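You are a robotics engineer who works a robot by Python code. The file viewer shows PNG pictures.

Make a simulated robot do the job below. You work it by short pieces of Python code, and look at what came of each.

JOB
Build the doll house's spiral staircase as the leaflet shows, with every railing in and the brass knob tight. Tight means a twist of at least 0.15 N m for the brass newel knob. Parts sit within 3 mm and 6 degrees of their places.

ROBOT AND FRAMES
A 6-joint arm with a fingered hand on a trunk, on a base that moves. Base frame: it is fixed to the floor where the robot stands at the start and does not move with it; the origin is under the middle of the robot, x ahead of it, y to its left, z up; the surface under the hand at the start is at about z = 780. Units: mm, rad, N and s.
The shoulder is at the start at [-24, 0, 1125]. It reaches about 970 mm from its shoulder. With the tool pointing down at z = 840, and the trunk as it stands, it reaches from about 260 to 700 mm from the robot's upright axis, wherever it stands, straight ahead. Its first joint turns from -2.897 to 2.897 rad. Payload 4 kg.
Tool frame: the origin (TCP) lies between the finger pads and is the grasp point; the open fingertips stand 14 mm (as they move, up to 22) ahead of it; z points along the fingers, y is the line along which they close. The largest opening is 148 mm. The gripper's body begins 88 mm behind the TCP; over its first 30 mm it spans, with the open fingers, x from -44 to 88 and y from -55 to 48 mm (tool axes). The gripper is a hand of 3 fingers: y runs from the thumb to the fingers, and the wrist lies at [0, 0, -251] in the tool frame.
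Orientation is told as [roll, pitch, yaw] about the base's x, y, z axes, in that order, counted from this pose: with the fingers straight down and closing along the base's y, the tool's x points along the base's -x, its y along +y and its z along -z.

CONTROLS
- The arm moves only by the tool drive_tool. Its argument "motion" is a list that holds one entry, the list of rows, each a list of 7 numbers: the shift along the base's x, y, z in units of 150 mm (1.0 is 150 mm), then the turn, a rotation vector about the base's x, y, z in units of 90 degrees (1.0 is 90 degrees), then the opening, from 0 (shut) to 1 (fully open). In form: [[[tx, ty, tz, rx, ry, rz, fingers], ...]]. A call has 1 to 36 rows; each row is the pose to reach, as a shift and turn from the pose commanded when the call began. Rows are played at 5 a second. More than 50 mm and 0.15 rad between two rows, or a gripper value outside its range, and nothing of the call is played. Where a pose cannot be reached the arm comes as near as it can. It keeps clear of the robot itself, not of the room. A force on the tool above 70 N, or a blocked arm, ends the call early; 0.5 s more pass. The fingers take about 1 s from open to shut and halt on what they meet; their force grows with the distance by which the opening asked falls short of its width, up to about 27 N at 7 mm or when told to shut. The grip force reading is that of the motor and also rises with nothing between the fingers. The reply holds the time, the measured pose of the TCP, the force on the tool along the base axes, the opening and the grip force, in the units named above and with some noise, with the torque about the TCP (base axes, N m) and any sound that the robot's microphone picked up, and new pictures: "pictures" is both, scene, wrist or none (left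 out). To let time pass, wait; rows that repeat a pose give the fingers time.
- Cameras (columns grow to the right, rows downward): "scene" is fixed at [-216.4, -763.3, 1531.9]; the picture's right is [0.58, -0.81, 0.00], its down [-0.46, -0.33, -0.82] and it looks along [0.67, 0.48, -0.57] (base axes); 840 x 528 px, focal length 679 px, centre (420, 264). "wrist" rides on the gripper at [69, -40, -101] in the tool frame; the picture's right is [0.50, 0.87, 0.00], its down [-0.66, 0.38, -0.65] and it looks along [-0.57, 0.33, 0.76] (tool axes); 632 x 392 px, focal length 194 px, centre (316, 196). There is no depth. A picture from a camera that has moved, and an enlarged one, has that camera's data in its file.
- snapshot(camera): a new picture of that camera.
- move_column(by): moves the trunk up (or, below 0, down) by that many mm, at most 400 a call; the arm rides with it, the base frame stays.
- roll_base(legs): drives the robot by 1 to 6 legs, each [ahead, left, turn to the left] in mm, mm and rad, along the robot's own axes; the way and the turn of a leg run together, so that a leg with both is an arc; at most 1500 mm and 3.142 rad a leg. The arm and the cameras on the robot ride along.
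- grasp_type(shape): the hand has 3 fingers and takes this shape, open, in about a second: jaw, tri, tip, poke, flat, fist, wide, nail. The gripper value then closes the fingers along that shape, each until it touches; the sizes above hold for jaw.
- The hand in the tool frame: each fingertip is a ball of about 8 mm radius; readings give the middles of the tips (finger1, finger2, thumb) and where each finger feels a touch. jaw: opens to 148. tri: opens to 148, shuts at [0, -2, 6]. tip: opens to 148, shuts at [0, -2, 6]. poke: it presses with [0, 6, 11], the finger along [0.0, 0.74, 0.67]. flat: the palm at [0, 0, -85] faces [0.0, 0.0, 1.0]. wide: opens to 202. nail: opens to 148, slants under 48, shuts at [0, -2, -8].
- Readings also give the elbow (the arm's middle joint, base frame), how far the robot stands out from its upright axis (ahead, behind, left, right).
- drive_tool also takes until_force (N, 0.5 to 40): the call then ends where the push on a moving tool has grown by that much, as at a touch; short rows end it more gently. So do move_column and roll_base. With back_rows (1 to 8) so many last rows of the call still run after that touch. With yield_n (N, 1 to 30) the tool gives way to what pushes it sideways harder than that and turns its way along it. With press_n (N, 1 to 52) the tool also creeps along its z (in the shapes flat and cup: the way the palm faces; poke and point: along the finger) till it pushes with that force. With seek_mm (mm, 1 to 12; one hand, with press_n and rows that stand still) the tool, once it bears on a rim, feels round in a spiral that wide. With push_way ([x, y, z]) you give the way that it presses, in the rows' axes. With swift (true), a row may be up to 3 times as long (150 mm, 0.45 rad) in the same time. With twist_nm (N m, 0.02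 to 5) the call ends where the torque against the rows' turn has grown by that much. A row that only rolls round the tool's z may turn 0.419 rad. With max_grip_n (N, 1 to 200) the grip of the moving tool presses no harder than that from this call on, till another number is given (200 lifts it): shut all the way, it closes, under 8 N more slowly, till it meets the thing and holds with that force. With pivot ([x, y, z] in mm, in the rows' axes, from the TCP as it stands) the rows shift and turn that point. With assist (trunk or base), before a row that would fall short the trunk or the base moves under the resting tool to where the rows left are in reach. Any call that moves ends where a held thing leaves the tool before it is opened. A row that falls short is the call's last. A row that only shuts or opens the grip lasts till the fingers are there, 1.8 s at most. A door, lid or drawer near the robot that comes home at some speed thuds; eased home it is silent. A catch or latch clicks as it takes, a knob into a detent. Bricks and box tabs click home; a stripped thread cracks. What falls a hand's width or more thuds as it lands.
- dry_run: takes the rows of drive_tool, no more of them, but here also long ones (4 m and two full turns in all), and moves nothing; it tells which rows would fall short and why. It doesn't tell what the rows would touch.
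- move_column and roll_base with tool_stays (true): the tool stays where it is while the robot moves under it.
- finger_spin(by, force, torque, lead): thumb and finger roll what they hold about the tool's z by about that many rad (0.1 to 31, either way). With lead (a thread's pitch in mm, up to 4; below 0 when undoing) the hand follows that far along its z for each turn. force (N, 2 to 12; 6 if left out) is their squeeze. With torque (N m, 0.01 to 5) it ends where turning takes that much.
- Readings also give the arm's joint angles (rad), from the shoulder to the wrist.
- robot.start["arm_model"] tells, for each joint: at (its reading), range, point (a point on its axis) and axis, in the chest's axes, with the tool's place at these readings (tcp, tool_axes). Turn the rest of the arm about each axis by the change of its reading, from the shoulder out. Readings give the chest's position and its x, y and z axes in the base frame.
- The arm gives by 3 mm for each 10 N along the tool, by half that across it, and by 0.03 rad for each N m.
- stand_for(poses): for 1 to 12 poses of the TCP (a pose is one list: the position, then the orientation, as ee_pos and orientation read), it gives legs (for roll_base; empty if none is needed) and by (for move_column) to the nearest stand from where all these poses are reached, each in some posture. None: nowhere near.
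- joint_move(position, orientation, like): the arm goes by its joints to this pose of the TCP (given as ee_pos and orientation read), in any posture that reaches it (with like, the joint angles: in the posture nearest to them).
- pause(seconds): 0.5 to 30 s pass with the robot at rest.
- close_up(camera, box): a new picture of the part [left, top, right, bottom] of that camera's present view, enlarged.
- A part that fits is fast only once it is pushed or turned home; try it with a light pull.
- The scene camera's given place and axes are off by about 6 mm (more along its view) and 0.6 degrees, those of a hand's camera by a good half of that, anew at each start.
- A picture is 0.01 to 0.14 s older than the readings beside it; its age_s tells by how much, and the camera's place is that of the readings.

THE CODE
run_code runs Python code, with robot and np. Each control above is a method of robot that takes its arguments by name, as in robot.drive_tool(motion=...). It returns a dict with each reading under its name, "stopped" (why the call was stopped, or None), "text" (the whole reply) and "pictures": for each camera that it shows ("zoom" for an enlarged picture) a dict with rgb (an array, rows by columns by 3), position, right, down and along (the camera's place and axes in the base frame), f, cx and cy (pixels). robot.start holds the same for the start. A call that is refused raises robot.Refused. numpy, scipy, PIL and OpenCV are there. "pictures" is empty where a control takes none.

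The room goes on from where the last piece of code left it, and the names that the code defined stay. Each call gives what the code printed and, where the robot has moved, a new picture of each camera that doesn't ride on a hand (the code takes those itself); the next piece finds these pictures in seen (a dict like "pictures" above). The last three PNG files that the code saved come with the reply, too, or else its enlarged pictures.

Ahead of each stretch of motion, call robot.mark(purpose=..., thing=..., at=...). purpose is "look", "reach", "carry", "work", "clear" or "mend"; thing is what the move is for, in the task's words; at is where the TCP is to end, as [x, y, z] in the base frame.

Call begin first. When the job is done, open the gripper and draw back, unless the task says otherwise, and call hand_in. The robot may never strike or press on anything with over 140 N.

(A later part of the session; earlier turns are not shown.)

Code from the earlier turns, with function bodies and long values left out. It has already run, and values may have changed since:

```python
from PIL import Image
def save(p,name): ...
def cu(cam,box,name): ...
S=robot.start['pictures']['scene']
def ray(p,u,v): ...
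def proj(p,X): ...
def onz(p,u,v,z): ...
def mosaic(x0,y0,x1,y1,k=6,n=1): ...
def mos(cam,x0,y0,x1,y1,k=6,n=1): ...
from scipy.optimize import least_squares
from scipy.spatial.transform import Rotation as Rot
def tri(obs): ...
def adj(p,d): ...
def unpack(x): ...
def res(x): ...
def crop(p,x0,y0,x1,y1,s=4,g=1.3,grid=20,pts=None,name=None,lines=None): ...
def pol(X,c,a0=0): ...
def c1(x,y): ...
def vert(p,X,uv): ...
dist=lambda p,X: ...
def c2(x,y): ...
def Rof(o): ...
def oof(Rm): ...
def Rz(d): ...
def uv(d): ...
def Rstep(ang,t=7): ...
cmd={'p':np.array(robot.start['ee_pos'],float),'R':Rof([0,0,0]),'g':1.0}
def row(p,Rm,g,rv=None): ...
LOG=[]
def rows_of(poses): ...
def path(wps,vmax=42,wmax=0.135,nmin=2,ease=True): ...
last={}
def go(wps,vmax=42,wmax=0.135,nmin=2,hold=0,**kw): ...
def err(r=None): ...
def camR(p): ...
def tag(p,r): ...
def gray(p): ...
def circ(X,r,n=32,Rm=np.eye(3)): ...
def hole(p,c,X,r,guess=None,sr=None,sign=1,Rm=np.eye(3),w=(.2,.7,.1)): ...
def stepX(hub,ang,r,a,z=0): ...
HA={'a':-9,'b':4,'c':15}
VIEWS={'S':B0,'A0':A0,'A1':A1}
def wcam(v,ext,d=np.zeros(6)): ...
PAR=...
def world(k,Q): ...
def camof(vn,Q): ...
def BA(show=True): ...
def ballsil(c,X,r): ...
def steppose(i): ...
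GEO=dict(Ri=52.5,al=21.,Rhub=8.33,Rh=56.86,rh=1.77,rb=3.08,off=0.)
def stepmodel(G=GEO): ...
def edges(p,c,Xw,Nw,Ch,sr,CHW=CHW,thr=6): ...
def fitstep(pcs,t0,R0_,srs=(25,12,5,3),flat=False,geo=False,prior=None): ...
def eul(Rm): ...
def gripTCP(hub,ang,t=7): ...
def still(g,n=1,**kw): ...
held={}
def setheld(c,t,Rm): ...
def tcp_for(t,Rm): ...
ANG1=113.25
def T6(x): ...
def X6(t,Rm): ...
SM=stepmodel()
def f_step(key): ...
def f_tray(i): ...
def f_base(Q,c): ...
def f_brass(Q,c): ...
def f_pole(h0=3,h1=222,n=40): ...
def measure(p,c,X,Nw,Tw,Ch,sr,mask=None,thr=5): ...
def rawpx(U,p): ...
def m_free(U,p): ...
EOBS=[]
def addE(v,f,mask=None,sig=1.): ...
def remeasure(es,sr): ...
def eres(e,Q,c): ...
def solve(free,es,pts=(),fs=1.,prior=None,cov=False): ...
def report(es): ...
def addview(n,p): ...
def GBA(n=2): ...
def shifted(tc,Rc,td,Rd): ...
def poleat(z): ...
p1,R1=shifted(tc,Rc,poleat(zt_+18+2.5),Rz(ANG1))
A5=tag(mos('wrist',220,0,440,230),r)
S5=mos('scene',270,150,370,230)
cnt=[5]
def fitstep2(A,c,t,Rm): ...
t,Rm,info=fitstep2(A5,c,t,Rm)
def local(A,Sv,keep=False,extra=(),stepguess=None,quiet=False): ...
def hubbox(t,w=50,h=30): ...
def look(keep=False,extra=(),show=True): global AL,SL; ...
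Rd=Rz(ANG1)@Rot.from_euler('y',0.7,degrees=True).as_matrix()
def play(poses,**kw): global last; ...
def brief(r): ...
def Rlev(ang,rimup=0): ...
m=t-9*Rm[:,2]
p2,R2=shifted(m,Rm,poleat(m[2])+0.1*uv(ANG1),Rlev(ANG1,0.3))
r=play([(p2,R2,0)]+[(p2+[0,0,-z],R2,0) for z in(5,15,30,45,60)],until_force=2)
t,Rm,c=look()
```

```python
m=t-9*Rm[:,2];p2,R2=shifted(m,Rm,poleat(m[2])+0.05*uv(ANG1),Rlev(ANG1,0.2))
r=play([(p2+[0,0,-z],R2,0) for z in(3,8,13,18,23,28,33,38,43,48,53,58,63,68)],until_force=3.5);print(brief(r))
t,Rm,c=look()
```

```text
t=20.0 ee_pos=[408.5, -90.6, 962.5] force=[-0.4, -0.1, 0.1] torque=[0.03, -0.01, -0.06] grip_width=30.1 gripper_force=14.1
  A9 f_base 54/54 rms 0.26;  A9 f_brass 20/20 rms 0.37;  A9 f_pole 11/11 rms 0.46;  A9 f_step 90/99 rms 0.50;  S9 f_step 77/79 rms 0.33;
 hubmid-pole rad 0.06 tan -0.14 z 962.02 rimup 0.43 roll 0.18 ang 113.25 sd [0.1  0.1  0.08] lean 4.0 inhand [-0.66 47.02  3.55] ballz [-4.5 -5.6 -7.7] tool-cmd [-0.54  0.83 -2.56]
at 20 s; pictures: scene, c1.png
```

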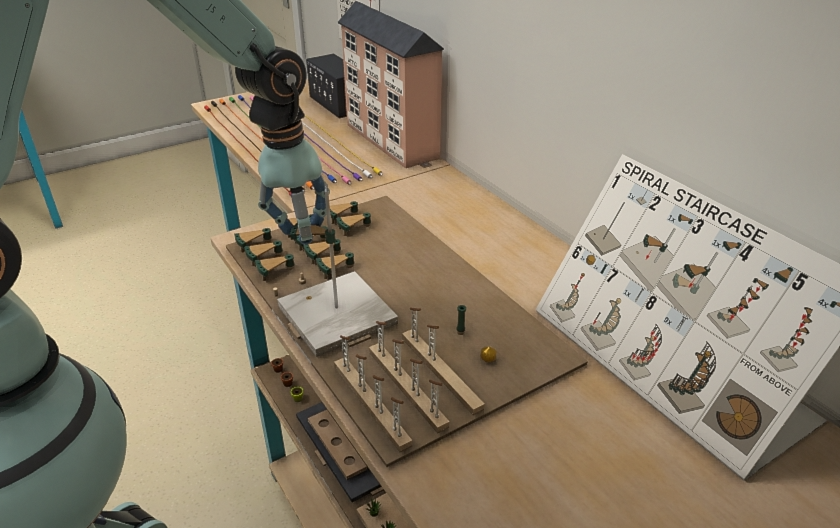

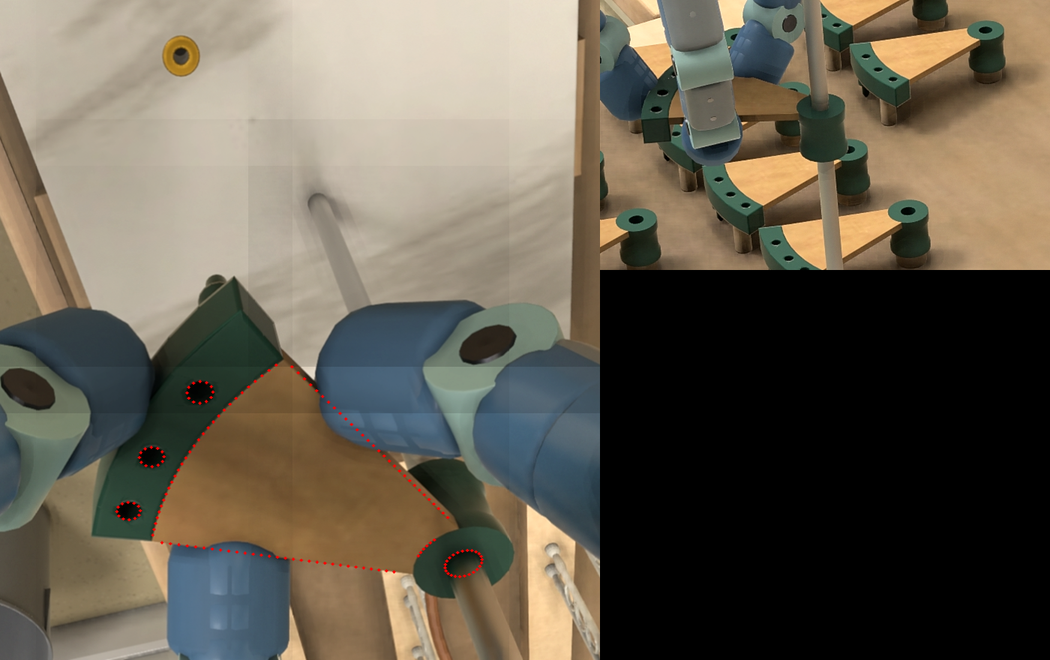

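```python
m=t-9*Rm[:,2];p2,R2=shifted(m,Rm,poleat(m[2]),Rlev(ANG1,0.0))
zb=PAR['base'][2];dz=t[2]-(zb+17.8+7.1+3);print(dz)
drift=poleat(zb+18)-poleat(m[2])
r=play([(p2+drift*[1,1,0]*z/dz+[0,0,-z],R2,0) for z in list(np.arange(3,dz-1,5))+[dz]],until_force=3.5);print(brief(r))
t,Rm,c=look()
Sx=mos('scene',240,150,380,320);crop(Sx,0,0,840,1020,s=1,grid=0,name='c2.png');
```

```text
124.38286452347575
t=25.5 ee_pos=[410.4, -89.7, 837.1] force=[-0.4, 0.1, 0.2] torque=[0.0, 0.0, 0.0] grip_width=30.6 gripper_force=14.0
  A10 f_base 21/21 rms 0.49;  A10 f_brass 7/7 rms 0.21;  A10 f_pole 0/0 rms 0.00;  A10 f_step 77/102 rms 0.61;  S10 f_step 5/12 rms 0.38;
 hubmid-pole rad 0.86 tan -2.24 z 839.10 rimup 0.45 roll -1.22 ang 113.81 sd [0.1  0.08 0.19] lean 4.5 inhand [ 0.99 46.07  2.08] ballz [-6.7 -6.8 -9.7] tool-cmd [-0.03  0.74 -2.62]
at 26 s; pictures: scene, c1.png, c2.png
```

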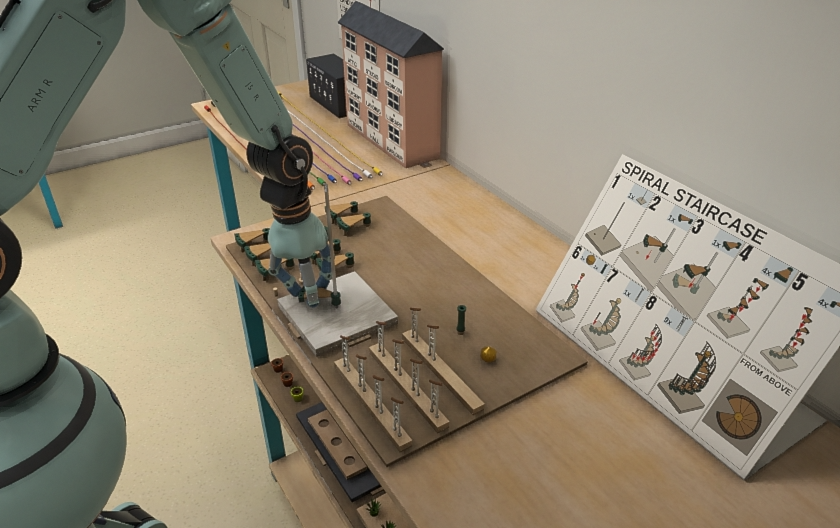

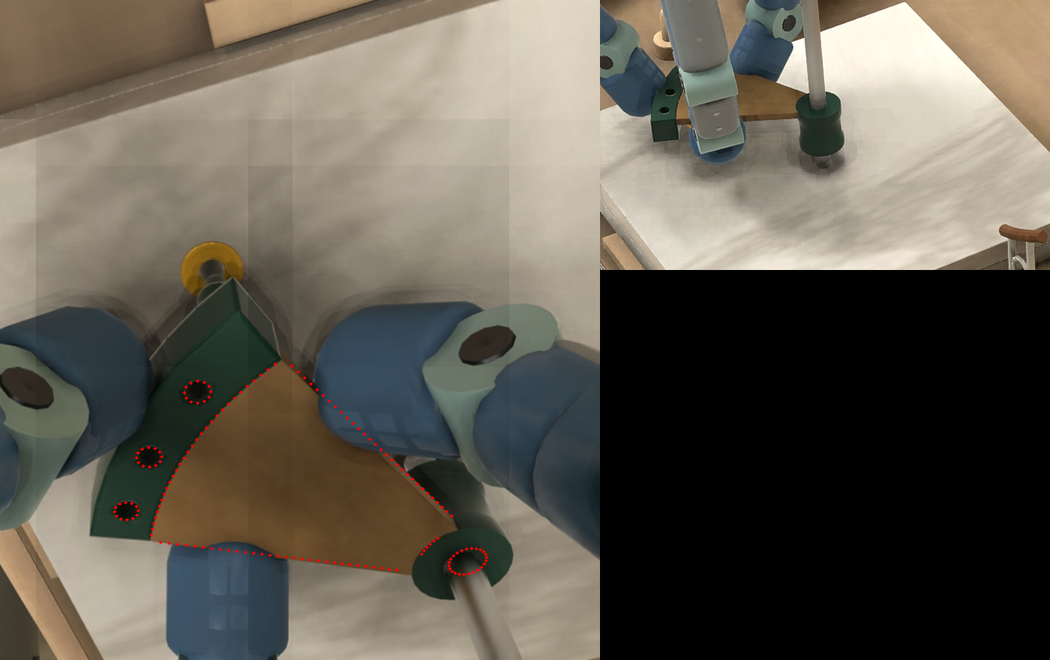

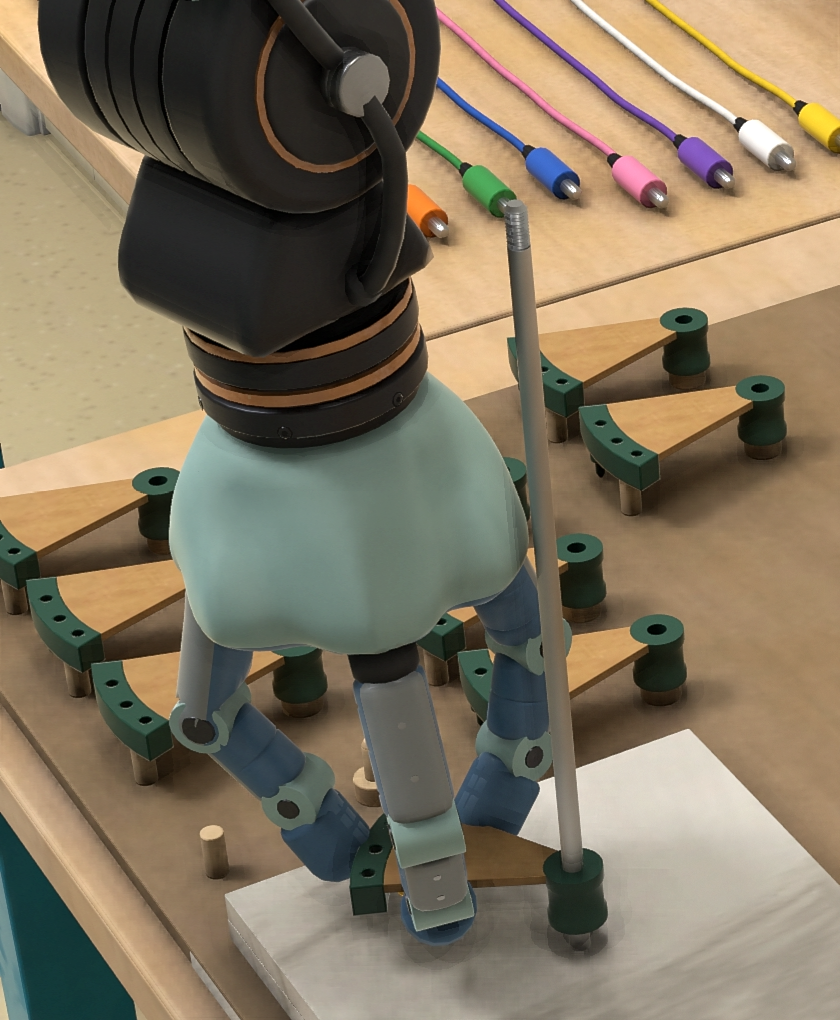

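```python
def stepmodel(G=GEO):
    Pn=[];Nn=[];Ch=[]
    for a_ in np.linspace(-19.5,19.5,30): Pn.append(G['Ri']*uv(a_));Nn.append(-uv(a_));Ch.append(0)
    for s in(-1,1):
        for r_ in np.linspace(9,50.5,30 if s>0 else 12): Pn.append(r_*uv(s*G['al'])+G['off']*uv(s*(G['al']+90)));Nn.append(uv(s*(G['al']-90)));Ch.append(0)
    for a_ in np.linspace(-36,36,16): Pn.append(G['Rhub']*uv(a_));Nn.append(uv(a_));Ch.append(0)
    for h in HA.values():
        for a_ in np.arange(0,360,30): Pn.append(G['Rh']*uv(h)+G['rh']*uv(a_));Nn.append(uv(a_));Ch.append(1)
    for a_ in np.arange(0,360,15): Pn.append(G['rb']*uv(a_));Nn.append(uv(a_));Ch.append(1)
    for a_ in np.linspace(55,225,20): Pn.append(G['Rhub']*uv(a_));Nn.append(uv(a_));Ch.append(-1)
    return np.array(Pn),np.array(Nn),np.array(Ch)
SM=stepmodel();ST=np.cross(SM[1],[0,0,1.])
def fitstep(pcs,t0,R0_,srs=(25,12,5,3)):
    t=np.array(t0,float);Rm=R0_.copy()
    for sr in srs:
        ms=[measure(p,c,SM[0]@Rm.T+t,SM[1]@Rm.T,ST@Rm.T,SM[2],sr) for p,c in pcs]
        def res(x):
            X=(SM[0]-[40,0,0])@(Rot.from_rotvec(x[3:6]).as_matrix()@Rm).T+t+Rm@[40,0,0]+x[:3]
            return np.r_[np.concatenate([((proj(c,X)-E)*N).sum(1)[ok] for (p,c),(E,N,ok) in zip(pcs,ms)]),x[3:5]*(30 if sr>6 else 3),x[2]*(.5 if sr>6 else .03)]
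        f=least_squares(res,np.zeros(6),loss='cauchy',f_scale=max(.6,sr/8),x_scale=np.r_[1,1,1,.02,.02,.02])
        piv=t+Rm@[40,0,0]+f.x[:3];Rm=Rot.from_rotvec(f.x[3:6]).as_matrix()@Rm;t=piv-Rm@[40,0,0]
    q=f.fun[:-3];return t,Rm,dict(n=int((np.abs(q)<1.2).sum()),tot=len(q))
def fitstep2(A,c,t,Rm):
    best=None
    for rx,dz,srs in((0,0,(8,6,4,3)),(0,0,(15,10,6,4,3)),(0,0,(25,20,12,6,4,3)),(-2.5,0,(15,10,6,4,3)),(-5,0,(15,10,6,4,3)),(2.5,0,(15,10,6,4,3)),(0,1.5,(15,10,6,4,3)),(0,-1.5,(15,10,6,4,3))):
        Rq=Rm@Rot.from_euler('y',-rx,degrees=True).as_matrix();piv=t+Rm@[45,0,0];tq=piv-Rq@[45,0,0]+[0,0,dz]
        o=fitstep([(A,c)],tq,Rq,srs=srs)
        if best is None or o[2]['n']>best[2]['n']: best=o
    return best
held.update(t=np.array([-.66,47.,3.5]));c=wcam(AL,PAR['ext']);held['R']=c['tR'].T@Rlev(ANG1,0)
t,Rm,c=local(AL,SL)
pin=t+Rm@(56.8*uv(-15)+[0,0,-24.9]);print('pin-brass',(pin-world('brass',PAR)).round(2))
cl=lambda X,r:proj(c,circ(X,r,32)[list(range(32))+[0]])
crop(AL,480,780,720,1000,s=5,g=1.6,grid=50,lines=[cl(pin+[0,0,z],r_) for z,r_ in((1,1.5),(7.1,2.8))]+[cl(world('brass',PAR),4.94)],name='c1.png');
```

```text
A11 f_base 21/21 rms 0.49;  A11 f_brass 7/7 rms 0.43;  A11 f_pole 0/0 rms 0.00;  A11 f_step 103/112 rms 0.48;  S11 f_step 76/78 rms 0.36;
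 hubmid-pole rad -0.06 tan -0.16 z 837.91 rimup -0.52 roll -0.15 ang 113.19 sd [0.06 0.05 0.09] lean 4.6 inhand [-0.86 46.82  3.24] ballz [-4.6 -5.5 -7.4] tool-cmd [-0.14  0.77 -2.67]
pin-brass [0.31 0.05 2.81]
at 26 s; pictures: c1.png
```

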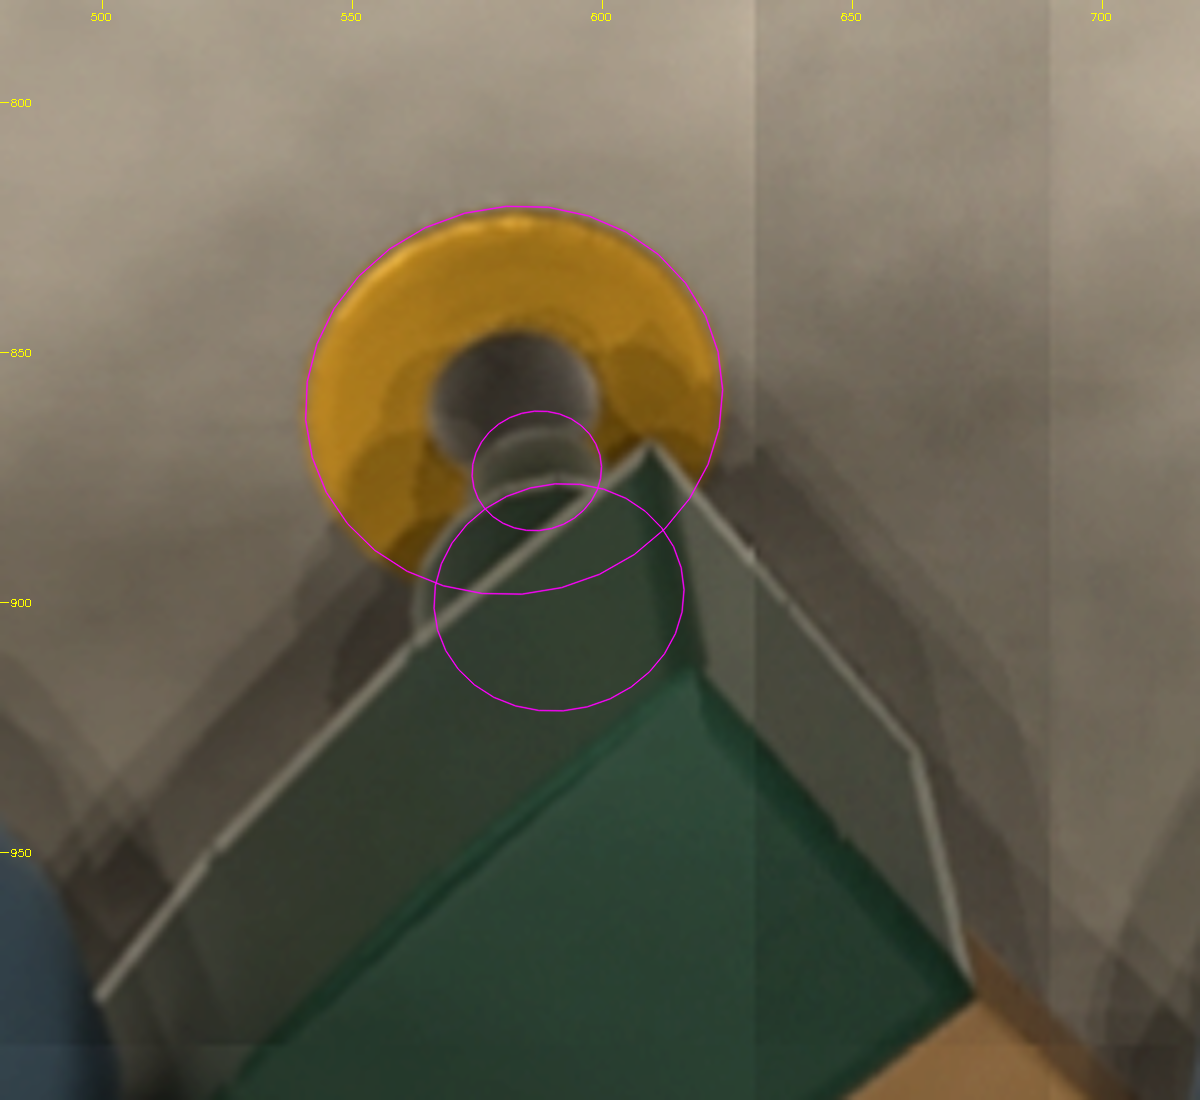

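```python
m=t-9*Rm[:,2];p2,R2=shifted(m,Rm,poleat(m[2]),Rlev(ANG1+.1,-0.1))
dz=t[2]-(zb+17.8)
robot.mark(purpose='carry',thing='step 1',at=list(map(float,p2+[0,0,-dz])))
r=play([(p2+[0,0,-z],R2,0) for z in(0.5,2,3.5,5,7,9,dz,dz+1,dz+2)],until_force=4);print(brief(r));print(r['text'][-300:])
t,Rm,c=look();print(t[2]-zb)
```

```text
t=27.5 ee_pos=[409.6, -90.6, 828.9] force=[0.2, 0.2, 2.7] torque=[0.01, -0.02, 0.01] grip_width=30.3 gripper_force=14.3
2]
joints allow a turn about the tool's z of: [1.92, -4.014]
trunk travel left (down, up): [-275.0, 42.0]
robot x, y, heading: [-1.5, 1.8, -0.0]
stands out: [474.0, 278.0, 355.0, 260.0]
chest position: [-54.1, -0.1, 1128.8]
chest axes: [[0.9912, 0.0, -0.1321], [0.0, 1.0, 0.0], [0.1321, 0.0, 0.9912]]
  A12 f_base 20/20 rms 0.36;  A12 f_brass 0/0 rms 0.00;  A12 f_pole 0/0 rms 0.00;  A12 f_step 108/119 rms 0.47;  S12 f_step 80/84 rms 0.34;
 hubmid-pole rad -0.15 tan 0.10 z 827.87 rimup -0.47 roll -0.65 ang 113.57 sd [0.06 0.05 0.09] lean 4.0 inhand [-0.71 46.65  2.69] ballz [-5.  -5.6 -7.4] tool-cmd [-0.21  0.41 -0.76]
18.125156487746267
at 28 s; pictures: scene, c1.png
```

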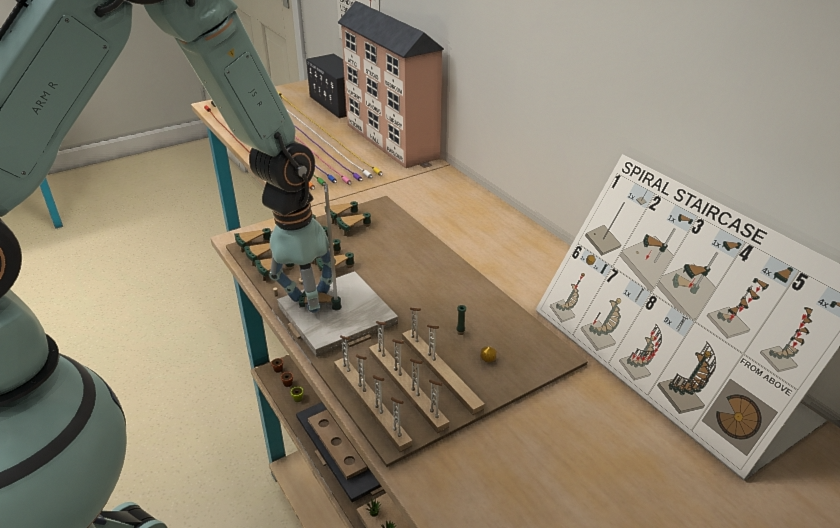

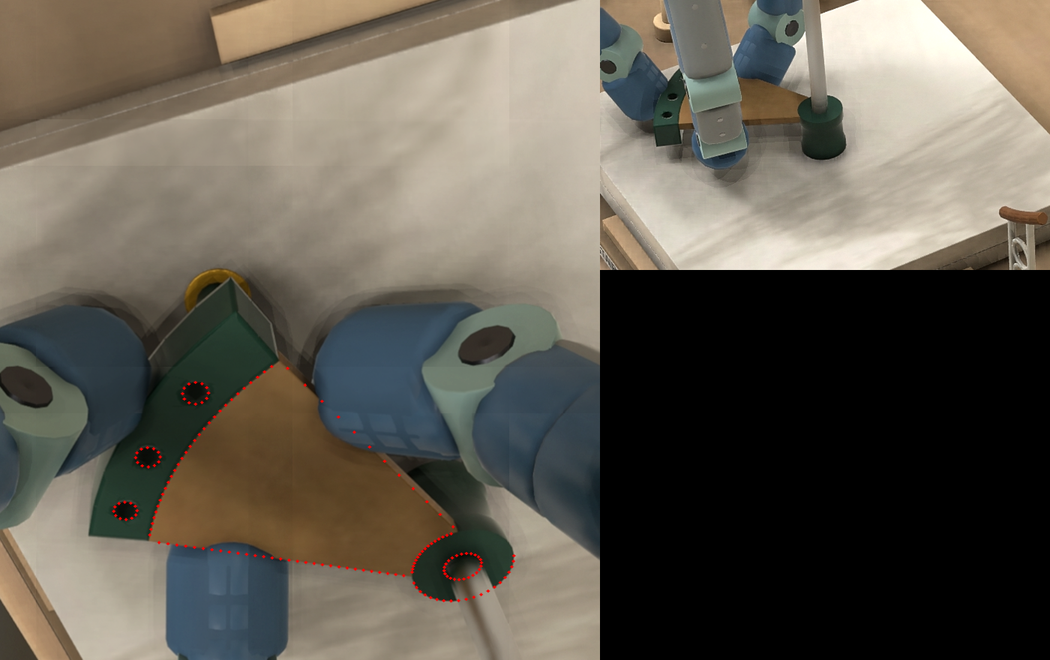

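```python
import inspect
def solve(free,es,pts=(),fs=1.,prior=None,cov=False):
    idx=np.cumsum([0]+[len(PAR[k]) for k in free]);Q=dict(PAR)
    def un(x):
        Q.update({k:x[idx[i]:idx[i+1]] for i,k in enumerate(free)});return Q
    vs=sorted(set(e['v'] for e in es)|set(o[0] for o in pts));byv={v:[o for o in pts if o[0]==v] for v in vs}
    def res(x):
        Q=un(x);cs={v:camof(v,Q) for v in vs};r=[]
        for e in es:
            q=eres(e,Q,cs[e['v']]);r.append(np.sign(q)*fs*np.sqrt(np.log1p((q/fs)**2))/e['sig'])
        for v,os_ in byv.items():
            if os_:
                e=(proj(cs[v],np.array([world(o[1],Q) for o in os_]))-np.array([o[2] for o in os_]))/np.array([o[3] for o in os_])[:,None];r.append((e/(1+(e/2)**2)**.25).ravel())
        for k in free:
            if k=='dS': r.append(Q[k]/[6,6,6,.01,.01,.01])
            elif k=='ext': r.append((Q[k]-[0,0,1.2,0,0,0])/[3,3,.05,.006,.006,.006])
            elif k=='ptilt': r.append(Q[k]/.15)
            elif k[0]=='d' and k[1:] in VIEWS: r.append(Q[k]/[.6,.6,.6,.0015,.0015,.0015])
        if prior: r.append(prior(Q))
        return np.concatenate(r)
    s=least_squares(res,np.concatenate([PAR[k] for k in free]),x_scale='jac',max_nfev=25);PAR.update({k:v.copy() for k,v in un(s.x).items()})
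    sd=np.sqrt(np.diag(np.linalg.pinv(s.jac.T@s.jac)));return {k:sd[idx[i]:idx[i+1]] for i,k in enumerate(free)}
for k in [k for k in PAR if k[0]=='H' and k!='H4']: del PAR[k]
GBA(2)
ZOFF=0;LEAN=6.5
def gripTCP(hub,ang,t=LEAN):
    Rg=Rstep(ang,t);C=hub+44.2*uv(ang)+[0,0,-0.8-12.5*np.sin(np.radians(t))];return C-6*Rg[:,2],Rg
def looktray(i):
    global AL
    AL=tag(mos('wrist',270,120,400,225),last);c=wcam(AL,PAR['ext']);h,an=steppose(i);t,Rm,info=fitstep2(AL,c,h,Rz(an));setheld(c,t,Rm)
    ball=np.array([[21,12,6],[-21,12,6],[0,-24,6.]]);bz=((ball-held['t'])@held['R'])[:,2]
    C=(np.array([0,0,6])-held['t'])@held['R']
    print(' tray',i,info,'centre in step frame',C.round(2),'ballz',bz.round(1),'tilt',np.degrees(X6(t,Rm)[3:]).round(2),'inhand',held['t'].round(2))
    crop(AL,0,0,780,630,s=1,g=1.5,grid=0,pts=proj(c,SM[0]@Rm.T+t),name='c1.png');return t,Rm,c,C
hub,ang=steppose(1);pg,Rg=gripTCP(hub,ang);print(pg)
robot.mark(purpose='clear',thing='step 1',at=list(map(float,cmd['p']+[0,0,25])))
p0=cmd['p'].copy();Rc=cmd['R'].copy()
r=play([(p0+[0,0,.5],Rc,44/148),(p0+[0,0,1],Rc,44/148)]);print(brief(r))
robot.mark(purpose='reach',thing='step 2',at=list(map(float,pg)))
u=uv(ANG1)
r=go([(p0+2*u+[0,0,18],Rstep(ANG1,6),44/148),(p0+30*u+[8,0,38],Rstep(ANG1+5,7),44/148),(pg+[-2,-10,38],Rg,44/148),(pg+[0,0,18],Rg,44/148),(pg,Rg,44/148)],vmax=28);print(brief(r))
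t,Rm,c,C=looktray(1)
Sx=mos('scene',270,265,400,345);crop(Sx,0,0,780,480,s=1,grid=0,name='c2.png');
```

```text
dS [-4.2526 -4.3138  2.5323 -0.0082  0.0057 -0.0001] +- [2.467 2.225 0.637 0.    0.    0.004]
ext [-2.8307 -0.5729  1.1999  0.0055  0.0022  0.0016] +- [0.429 0.613 0.05  0.001 0.001 0.004]
base [ 427.79 -133.64  808.43  -21.7   151.09] +- [0.408 0.409 0.342 0.206 0.076]
ph [236.96] +- [0.213]
zt [815.4] +- [0.337]
Rh [56.79] +- [0.028]
brass [56.67 98.24] +- [0.06  0.211]
zm [788.61] +- [1.075]
ptilt [-0.04  0.15] +- [0.114 0.107]
dA0 [-0.0449  0.2249 -0.8817  0.0001 -0.     -0.0001] +- [0.567 0.565 0.33  0.001 0.001 0.001]
dA1 [-0.7824 -0.0229  0.5324  0.0001  0.     -0.0011] +- [0.354 0.347 0.316 0.001 0.001 0.001]
rp [2.93] +- [0.018]
rbr [4.94] +- [0.034]
dA4 [ 0.4391  0.4958 -0.4367  0.0001  0.0006  0.0006] +- [0.435 0.441 0.324 0.001 0.001 0.001]
dA2 [ 0.4353 -0.655   0.7656  0.0006 -0.0002  0.0005] +- [0.353 0.35  0.318 0.001 0.001 0.001]
H4 [ 427.6993 -134.4514 1068.604    -0.012     0.0054    1.9739] +- [0.414 0.427 0.331 0.002 0.002 0.004]
  A4 f_base 90/90 rms 0.24;  A4 f_brass 20/20 rms 0.36;  A4 f_pole 54/54 rms 0.33;  A4 f_step 131/139 rms 0.50;  S4 f_step 115/116 rms 0.36;  A2 f_tray 154/164 rms 0.47;  A2 f_tray 127/150 rms 0.44;  S f_base 91/94 rms 0.24;  S f_brass 20/20 rms 0.50;  S f_pole 75/79 rms 0.55;  A0 f_base 95/95 rms 0.31;  A0 f_brass 20/20 rms 0.33;  A0 f_pole 74/75 rms 0.25;  S f_tray 167/168 rms 0.31;  S f_tray 166/167 rms 0.30;  S f_tray 167/167 rms 0.31;  S f_tray 155/156 rms 0.31;  S f_tray 159/160 rms 0.28;  S f_tray 166/168 rms 0.30;  A0 f_tray 160/162 rms 0.38;  A0 f_tray 161/166 rms 0.33;  A0 f_tray 152/155 rms 0.35;  A0 f_tray 162/167 rms 0.43;  A0 f_tray 159/166 rms 0.40;  A1 f_tray 107/112 rms 0.57;  A1 f_tray 139/160 rms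 0.45;  A1 f_tray 159/161 rms 0.46;  A1 f_base 85/85 rms 0.25;  A1 f_brass 18/20 rms 0.46;
[440.96904707  47.54473304 819.14853551]
t=29.0 ee_pos=[408.1, -91.2, 826.6] force=[0.0, 0.4, -0.6] torque=[-0.03, -0.04, 0.01] grip_width=44.6 gripper_force=0.0
t=31.5 ee_pos=[439.5, 47.2, 817.2] force=[0.0, 0.0, 0.5] torque=[0.01, -0.02, -0.03] grip_width=44.6 gripper_force=0.0
 tray 1 {'n': 146, 'tot': 165} centre in step frame [44.71  1.06 -2.69] ballz [-1.4 -1.3 -5.4] tilt [  0.05  -0.01 158.2 ] inhand [ 0.99 44.73  8.38]
at 32 s; pictures: scene, c1.png, c2.png
```

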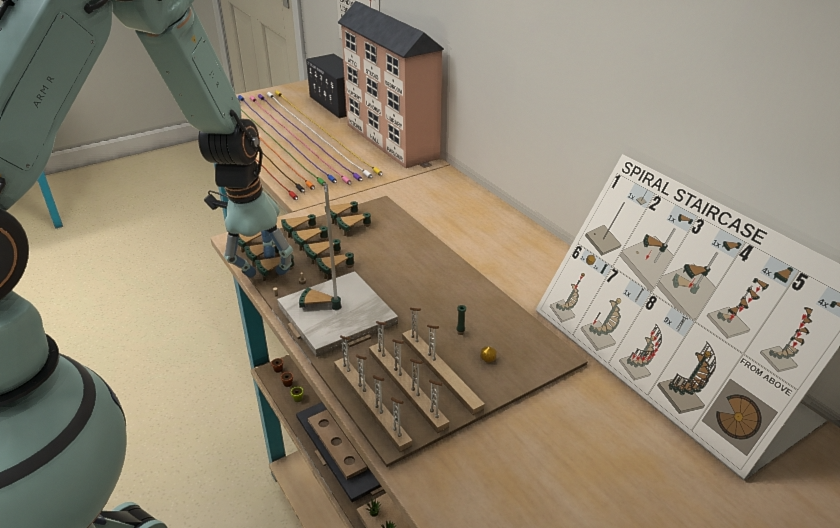

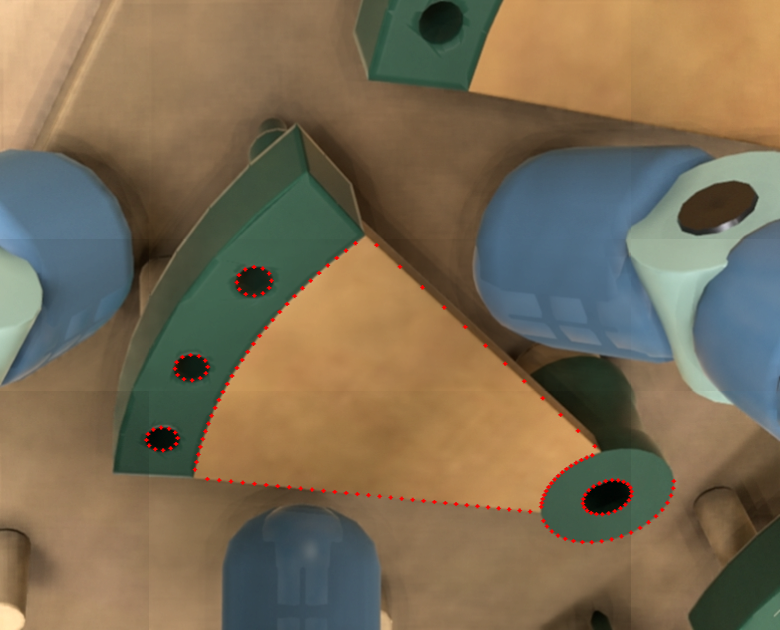

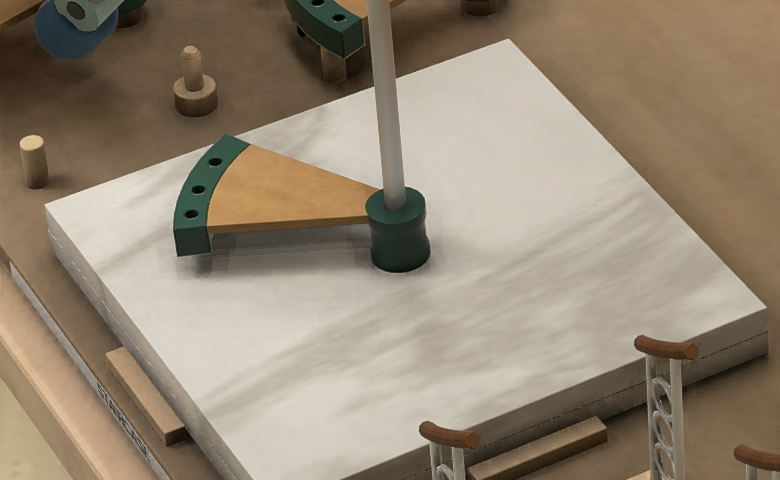

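```python
RISE=17.9
placed={}
def fitplaced(k,t0=None,ang=None,show=False):
    """pose of placed step k (0-based) from the scene camera, hub on the pole"""
    zb=PAR['base'][2];t0=poleat(zb+RISE*(k+1));ang=ANG1+30*k
    p=mos('scene',*hubbox(t0+30*uv(ang),45,28));addview('tmpS',p);PAR['tmpH']=X6(t0,Rz(ang));es=[dict(v='tmpS',f=f_step('tmpH'),mask=None,sig=1.)]
    pr=lambda Q:np.r_[(Q['tmpH'][:2]-t0[:2])/.15,Q['tmpH'][3:5]/.01]
    for sr in(10,6,3,3):
        remeasure(es,sr);solve(['tmpH'],es,fs=max(1,sr/4),prior=pr)
    report(es);t,Rm=T6(PAR.pop('tmpH'));c=camof('tmpS',PAR);del VIEWS['tmpS']
    print(f' placed {k+1}: h {t[2]-zb:.2f} ({(t[2]-zb)/(k+1):.2f}) ang {np.degrees(X6(t,Rm)[5])%360:.2f} (nom {ang%360:.2f}) rimup {np.degrees(Rm[2,0]):.2f} roll {np.degrees(Rm[2,1]):.2f}',(t-t0)[:2].round(2))
    if show: crop(p,0,0,540,336,s=2,g=1.4,grid=0,pts=proj(c,SM[0]@Rm.T+t),name='c2.png')
    placed[k]=(t,Rm);return t,Rm
fitplaced(0)
def resync(c): cmd.update(p=c['tp'].copy(),R=c['tR'].copy())
def grip_step(i,k,t,Rm,c,N=18):
    pg,Rg=gripTCP(t,np.degrees(X6(t,Rm)[5]));d=pg-c['tp']
    r=play([(cmd['p']+d,cmd['R'],0)],max_grip_n=N);print(brief(r),r.get('touch'))
    t,Rm,c,C=looktray(i)
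    h,an=steppose(i);resync(dict(tp=h-Rz(an)@held['R'].T@held['t'],tR=Rz(an)@held['R'].T));return t,Rm,c
def carry_step(i,k,turn=None):
    PT=world('pt',PAR);A=ANG1+30*k;h,an=steppose(i);turn=turn if turn is not None else A-an
    pe,Re=tcp_for(PT+[0,0,RISE+4],Rlev(A,.5))
    robot.mark(purpose='carry',thing=f'step {k+1}',at=list(map(float,pe)))
    p0=cmd['p'].copy();ps=[(p0+[0,0,6],cmd['R'],0),(p0+[0,0,20],cmd['R'],0)]
    d=h-PT;d[2]=0;L=np.linalg.norm(d);e=d/L
    wps=[tcp_for(np.r_[h[:2],h[2]+70],Rz(an+turn*.12))+(0,),tcp_for(PT+e*max(L*.75,min(L,100))+[0,0,-70],Rz(an+turn*.45))+(0,),tcp_for(PT+e*L*.35+[0,0,45],Rz(an+turn*.82))+(0,),tcp_for(PT+e*5+[0,0,36],Rz(an+turn*.99))+(0,),(pe,Re,0)]
    c0=dict(cmd);cmd.update(p=ps[-1][0]);ps+=path(wps);cmd.update(c0)
    r=play(ps+[ps[-1]]);print(brief(r));return r
t,Rm,c=grip_step(1,1,t,Rm,c)
carry_step(1,1)
t,Rm,c=look()
```

```text
tmpS f_step 151/154 rms 0.32;
 placed 1: h 17.94 (17.94) ang 113.95 (nom 113.25) rimup -0.54 roll -0.87 [-0.01  0.01]
t=32.2 ee_pos=[441.0, 47.5, 817.7] force=[-0.3, 0.7, -0.7] torque=[-0.03, -0.03, 0.04] grip_width=32.3 gripper_force=0.0 [[14.7, 10.4, 5.8], [-14.0, 10.6, 6.1], [-0.4, -18.4, 7.4]]
 tray 1 {'n': 147, 'tot': 162} centre in step frame [44.13  0.2  -2.67] ballz [-1.3 -1.3 -5.4] tilt [  0.03   0.03 158.61] inhand [ 0.46 44.14  8.35]
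t=35.4 ee_pos=[392.2, -106.0, 1068.0] force=[1.4, 0.1, -0.6] torque=[-0.02, -0.03, -0.01] grip_width=31.4 gripper_force=12.8
  A13 f_base 83/84 rms 0.22;  A13 f_brass 7/7 rms 0.61;  A13 f_pole 50/52 rms 0.48;  A13 f_step 139/146 rms 0.50;  S13 f_step 134/136 rms 0.32;
 hubmid-pole rad -0.73 tan -0.48 z 1066.31 rimup -0.53 roll 0.14 ang 143.74 sd [0.06 0.07 0.06] lean 6.1 inhand [ 0.37 45.33  6.93] ballz [-2.3 -2.4 -5.8] tool-cmd [-0.15  0.47 -2.59]
at 35 s; pictures: scene, c1.png
```

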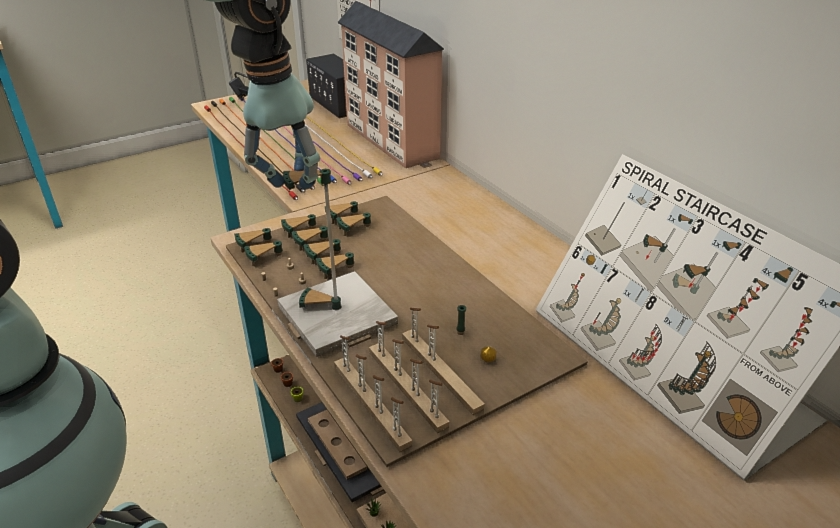

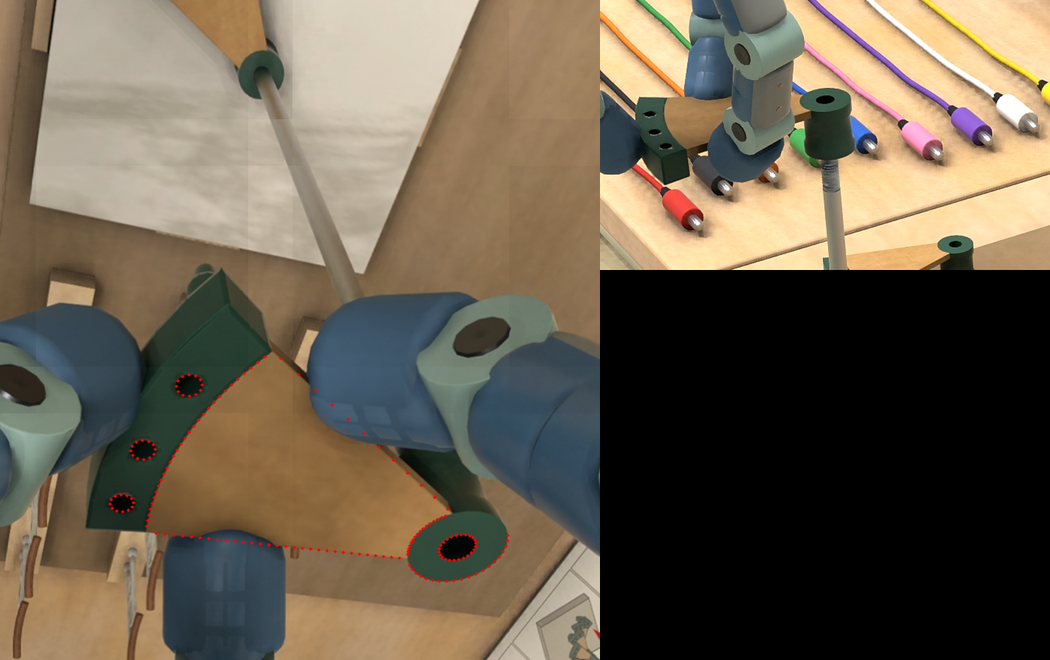

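```python
def target_ang(k):
    if k==0: return ANG1
    t,Rm=placed[k-1];h=t+Rm@(56.8*uv(15));d=h-poleat(h[2]);a=np.degrees(np.arctan2(d[1],d[0]))+15
    nom=ANG1+30*k;return nom+((a-nom+180)%360-180)
def slide(k,t,Rm,zto,rimup=.8,first=False,uf=3.5,rad=0.05):
    A=target_ang(k);m=t-9*Rm[:,2];p2,R2=shifted(m,Rm,poleat(m[2])+rad*uv(A),Rlev(A,rimup));dz=t[2]-zto
    drift=(poleat(zto)-poleat(t[2]))*[1,1,0]
    zs=([0,.3,1.5,3.5,6,9] if first else [2]);zs+=list(np.arange(zs[-1]+(4 if first else 5),dz-1.5,4 if first else 5))+[dz]
    ps=[(p2+drift*z/dz+[0,0,-z],R2,0) for z in zs]
    if len(ps)>36: ps=[ps[0]]+[ps[j] for j in np.linspace(1,len(ps)-1,35).round().astype(int)]
    r=play(ps,until_force=uf);print(brief(r));return r
r=slide(1,t,Rm,world('pt',PAR)[2]-18,first=True,uf=3)
t,Rm,c=look()
```

```text
t=38.7 ee_pos=[392.3, -106.0, 1031.5] force=[0.1, -0.3, 0.0] torque=[0.0, 0.03, -0.07] grip_width=30.7 gripper_force=12.7
  A14 f_base 65/65 rms 0.23;  A14 f_brass 6/6 rms 0.27;  A14 f_pole 32/33 rms 0.57;  A14 f_step 123/131 rms 0.55;  S14 f_step 120/126 rms 0.34;
 hubmid-pole rad -0.09 tan -0.18 z 1027.77 rimup 0.14 roll 0.60 ang 142.72 sd [0.08 0.09 0.07] lean 4.7 inhand [-0.52 45.61  6.57] ballz [-2.1 -2.4 -5.3] tool-cmd [ 0.45  1.72 -2.52]
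at 39 s; pictures: scene, c1.png
```

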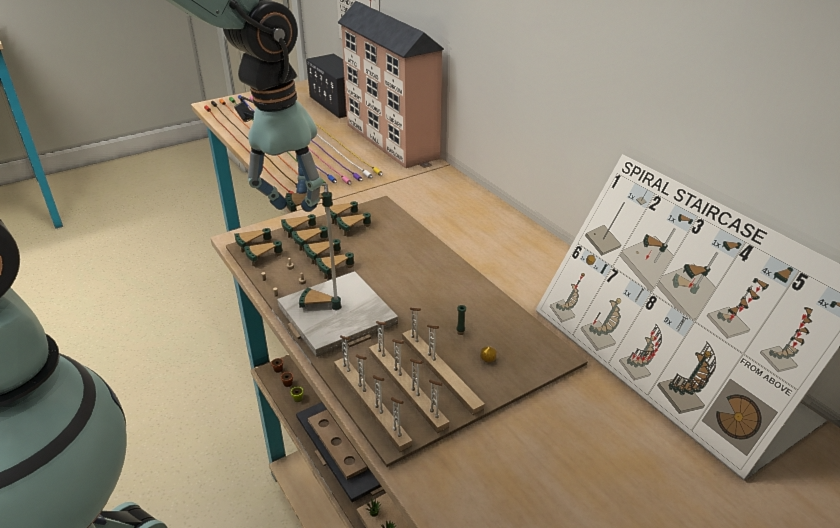

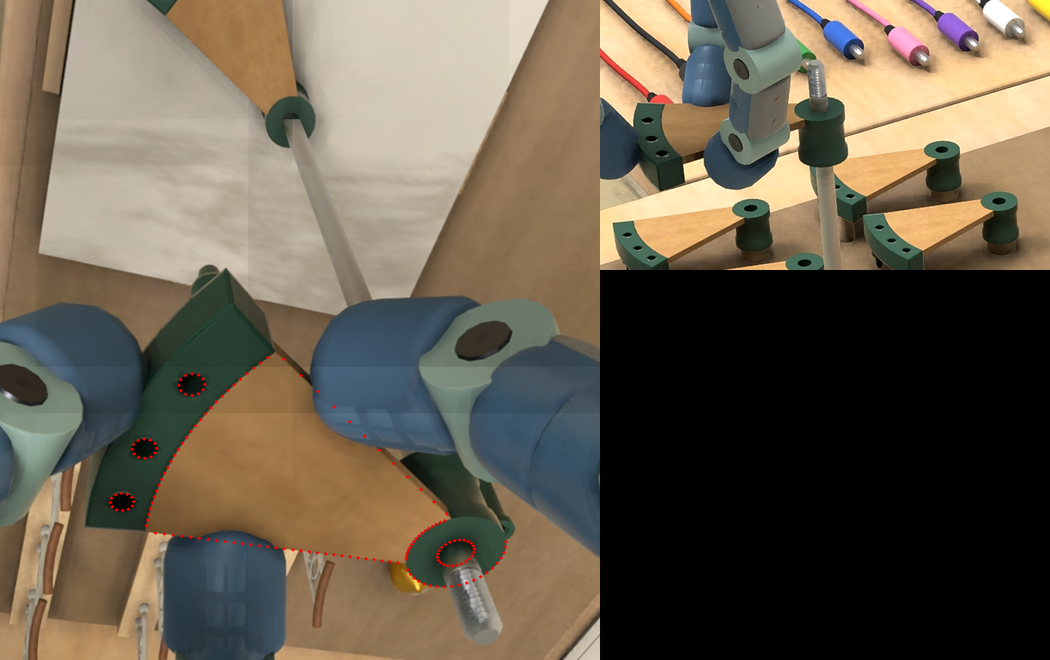

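```python
def f_fixed(t,Rm):
    X=SM[0]@Rm.T+t;N=SM[1]@Rm.T;T=ST@Rm.T
    def f(Q,c): return X,N,T,SM[2]
    return f
def extras(k): return [(f_fixed(*placed[j]),m_free) for j in range(max(0,k-3),k)]
def pinoff(k,t,Rm):
    tl,Rl=placed[k-1];h=tl+Rl@(56.8*uv(15));pin=t+Rm@(56.8*uv(-15)+[0,0,-24.9]);d=pin-h;u=uv(target_ang(k)-15)
    print(f' pin-hole rad {d@u:.2f} tan {d@np.cross([0,0,1],u):.2f} z {d[2]:.2f}');return d
def zseat(k): return placed[k-1][0][2]+RISE
r=slide(1,t,Rm,zseat(1)+7+2.5,rimup=.2)
t,Rm,c=look(extra=extras(1));pinoff(1,t,Rm);
```

```text
t=46.3 ee_pos=[390.1, -107.2, 857.8] force=[-0.3, 0.3, 0.0] torque=[0.0, 0.0, -0.02] grip_width=30.5 gripper_force=12.4
  A15 f_base 27/27 rms 0.39;  A15 f_brass 8/9 rms 0.77;  A15 f_pole 0/0 rms 0.00;  A15 f_fixed 39/48 rms 0.57;  A15 f_step 108/121 rms 0.46;  S15 f_step 107/109 rms 0.40;
 hubmid-pole rad -0.04 tan -0.10 z 855.86 rimup -0.68 roll 0.05 ang 144.77 sd [0.05 0.04 0.07] lean 4.8 inhand [ 0.21 45.91  5.62] ballz [-2.6 -3.  -5.3] tool-cmd [-0.22  1.3  -1.44]
 pin-hole rad -0.20 tan 0.67 z 4.68
at 46 s; pictures: scene, c1.png
```

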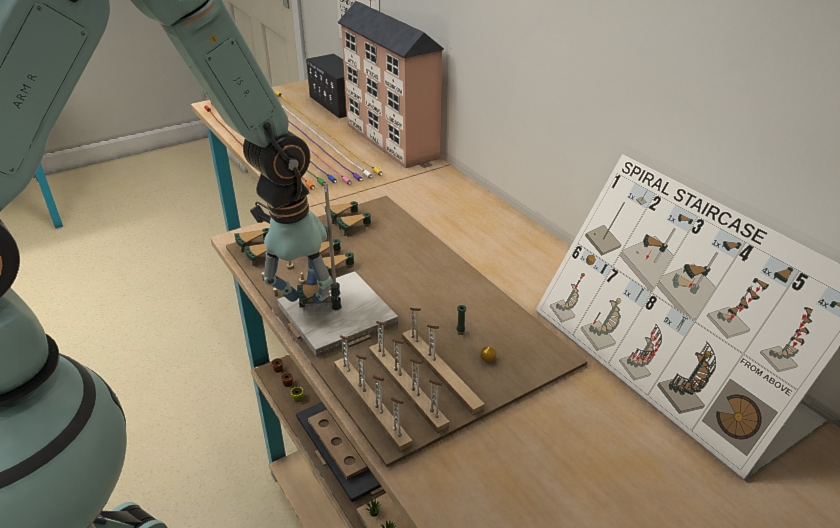

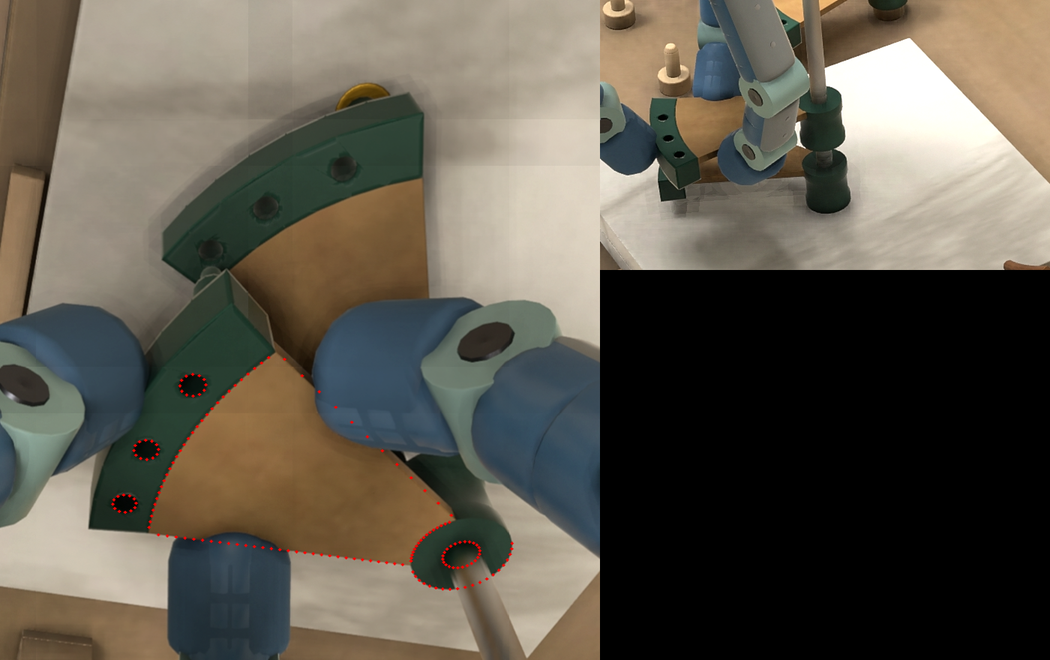

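```python
def seat(k,t,Rm,uf=4):
    A=target_ang(k);m=t-9*Rm[:,2];ru=float(np.clip(np.degrees(Rm[2,0]),-.4,.2));p2,R2=shifted(m,Rm,poleat(m[2]),Rlev(A,ru));dz=t[2]-zseat(k)
    robot.mark(purpose='carry',thing=f'step {k+1}',at=list(map(float,p2+[0,0,-dz])))
    zs=[.3,max(1,dz-8.2)]+[dz-x for x in(6.5,5,3,1,-.5,-1.6)]
    r=play([(p2+[0,0,-z],R2,0) for z in zs],until_force=uf);print(brief(r));return r
r=seat(1,t,Rm)
t,Rm,c=look(extra=extras(1));pinoff(1,t,Rm);print(t[2]-zseat(1))
```

```text
t=48.3 ee_pos=[391.4, -106.4, 845.1] force=[-0.3, -0.2, 3.8] torque=[-0.02, -0.05, 0.0] grip_width=30.5 gripper_force=13.8
  A16 f_base 25/25 rms 0.30;  A16 f_brass 8/8 rms 0.74;  A16 f_pole 0/0 rms 0.00;  A16 f_fixed 26/35 rms 0.56;  A16 f_step 107/117 rms 0.52;  S16 f_step 100/102 rms 0.43;
 hubmid-pole rad -0.06 tan -0.15 z 844.37 rimup -1.27 roll -0.09 ang 143.88 sd [0.04 0.04 0.07] lean 4.5 inhand [ 0.08 45.85  4.7 ] ballz [-3.  -3.4 -5.2] tool-cmd [ 0.    1.49 -0.66]
 pin-hole rad -0.37 tan -0.35 z -7.34
0.10287692702934237
at 48 s; pictures: scene, c1.png
```

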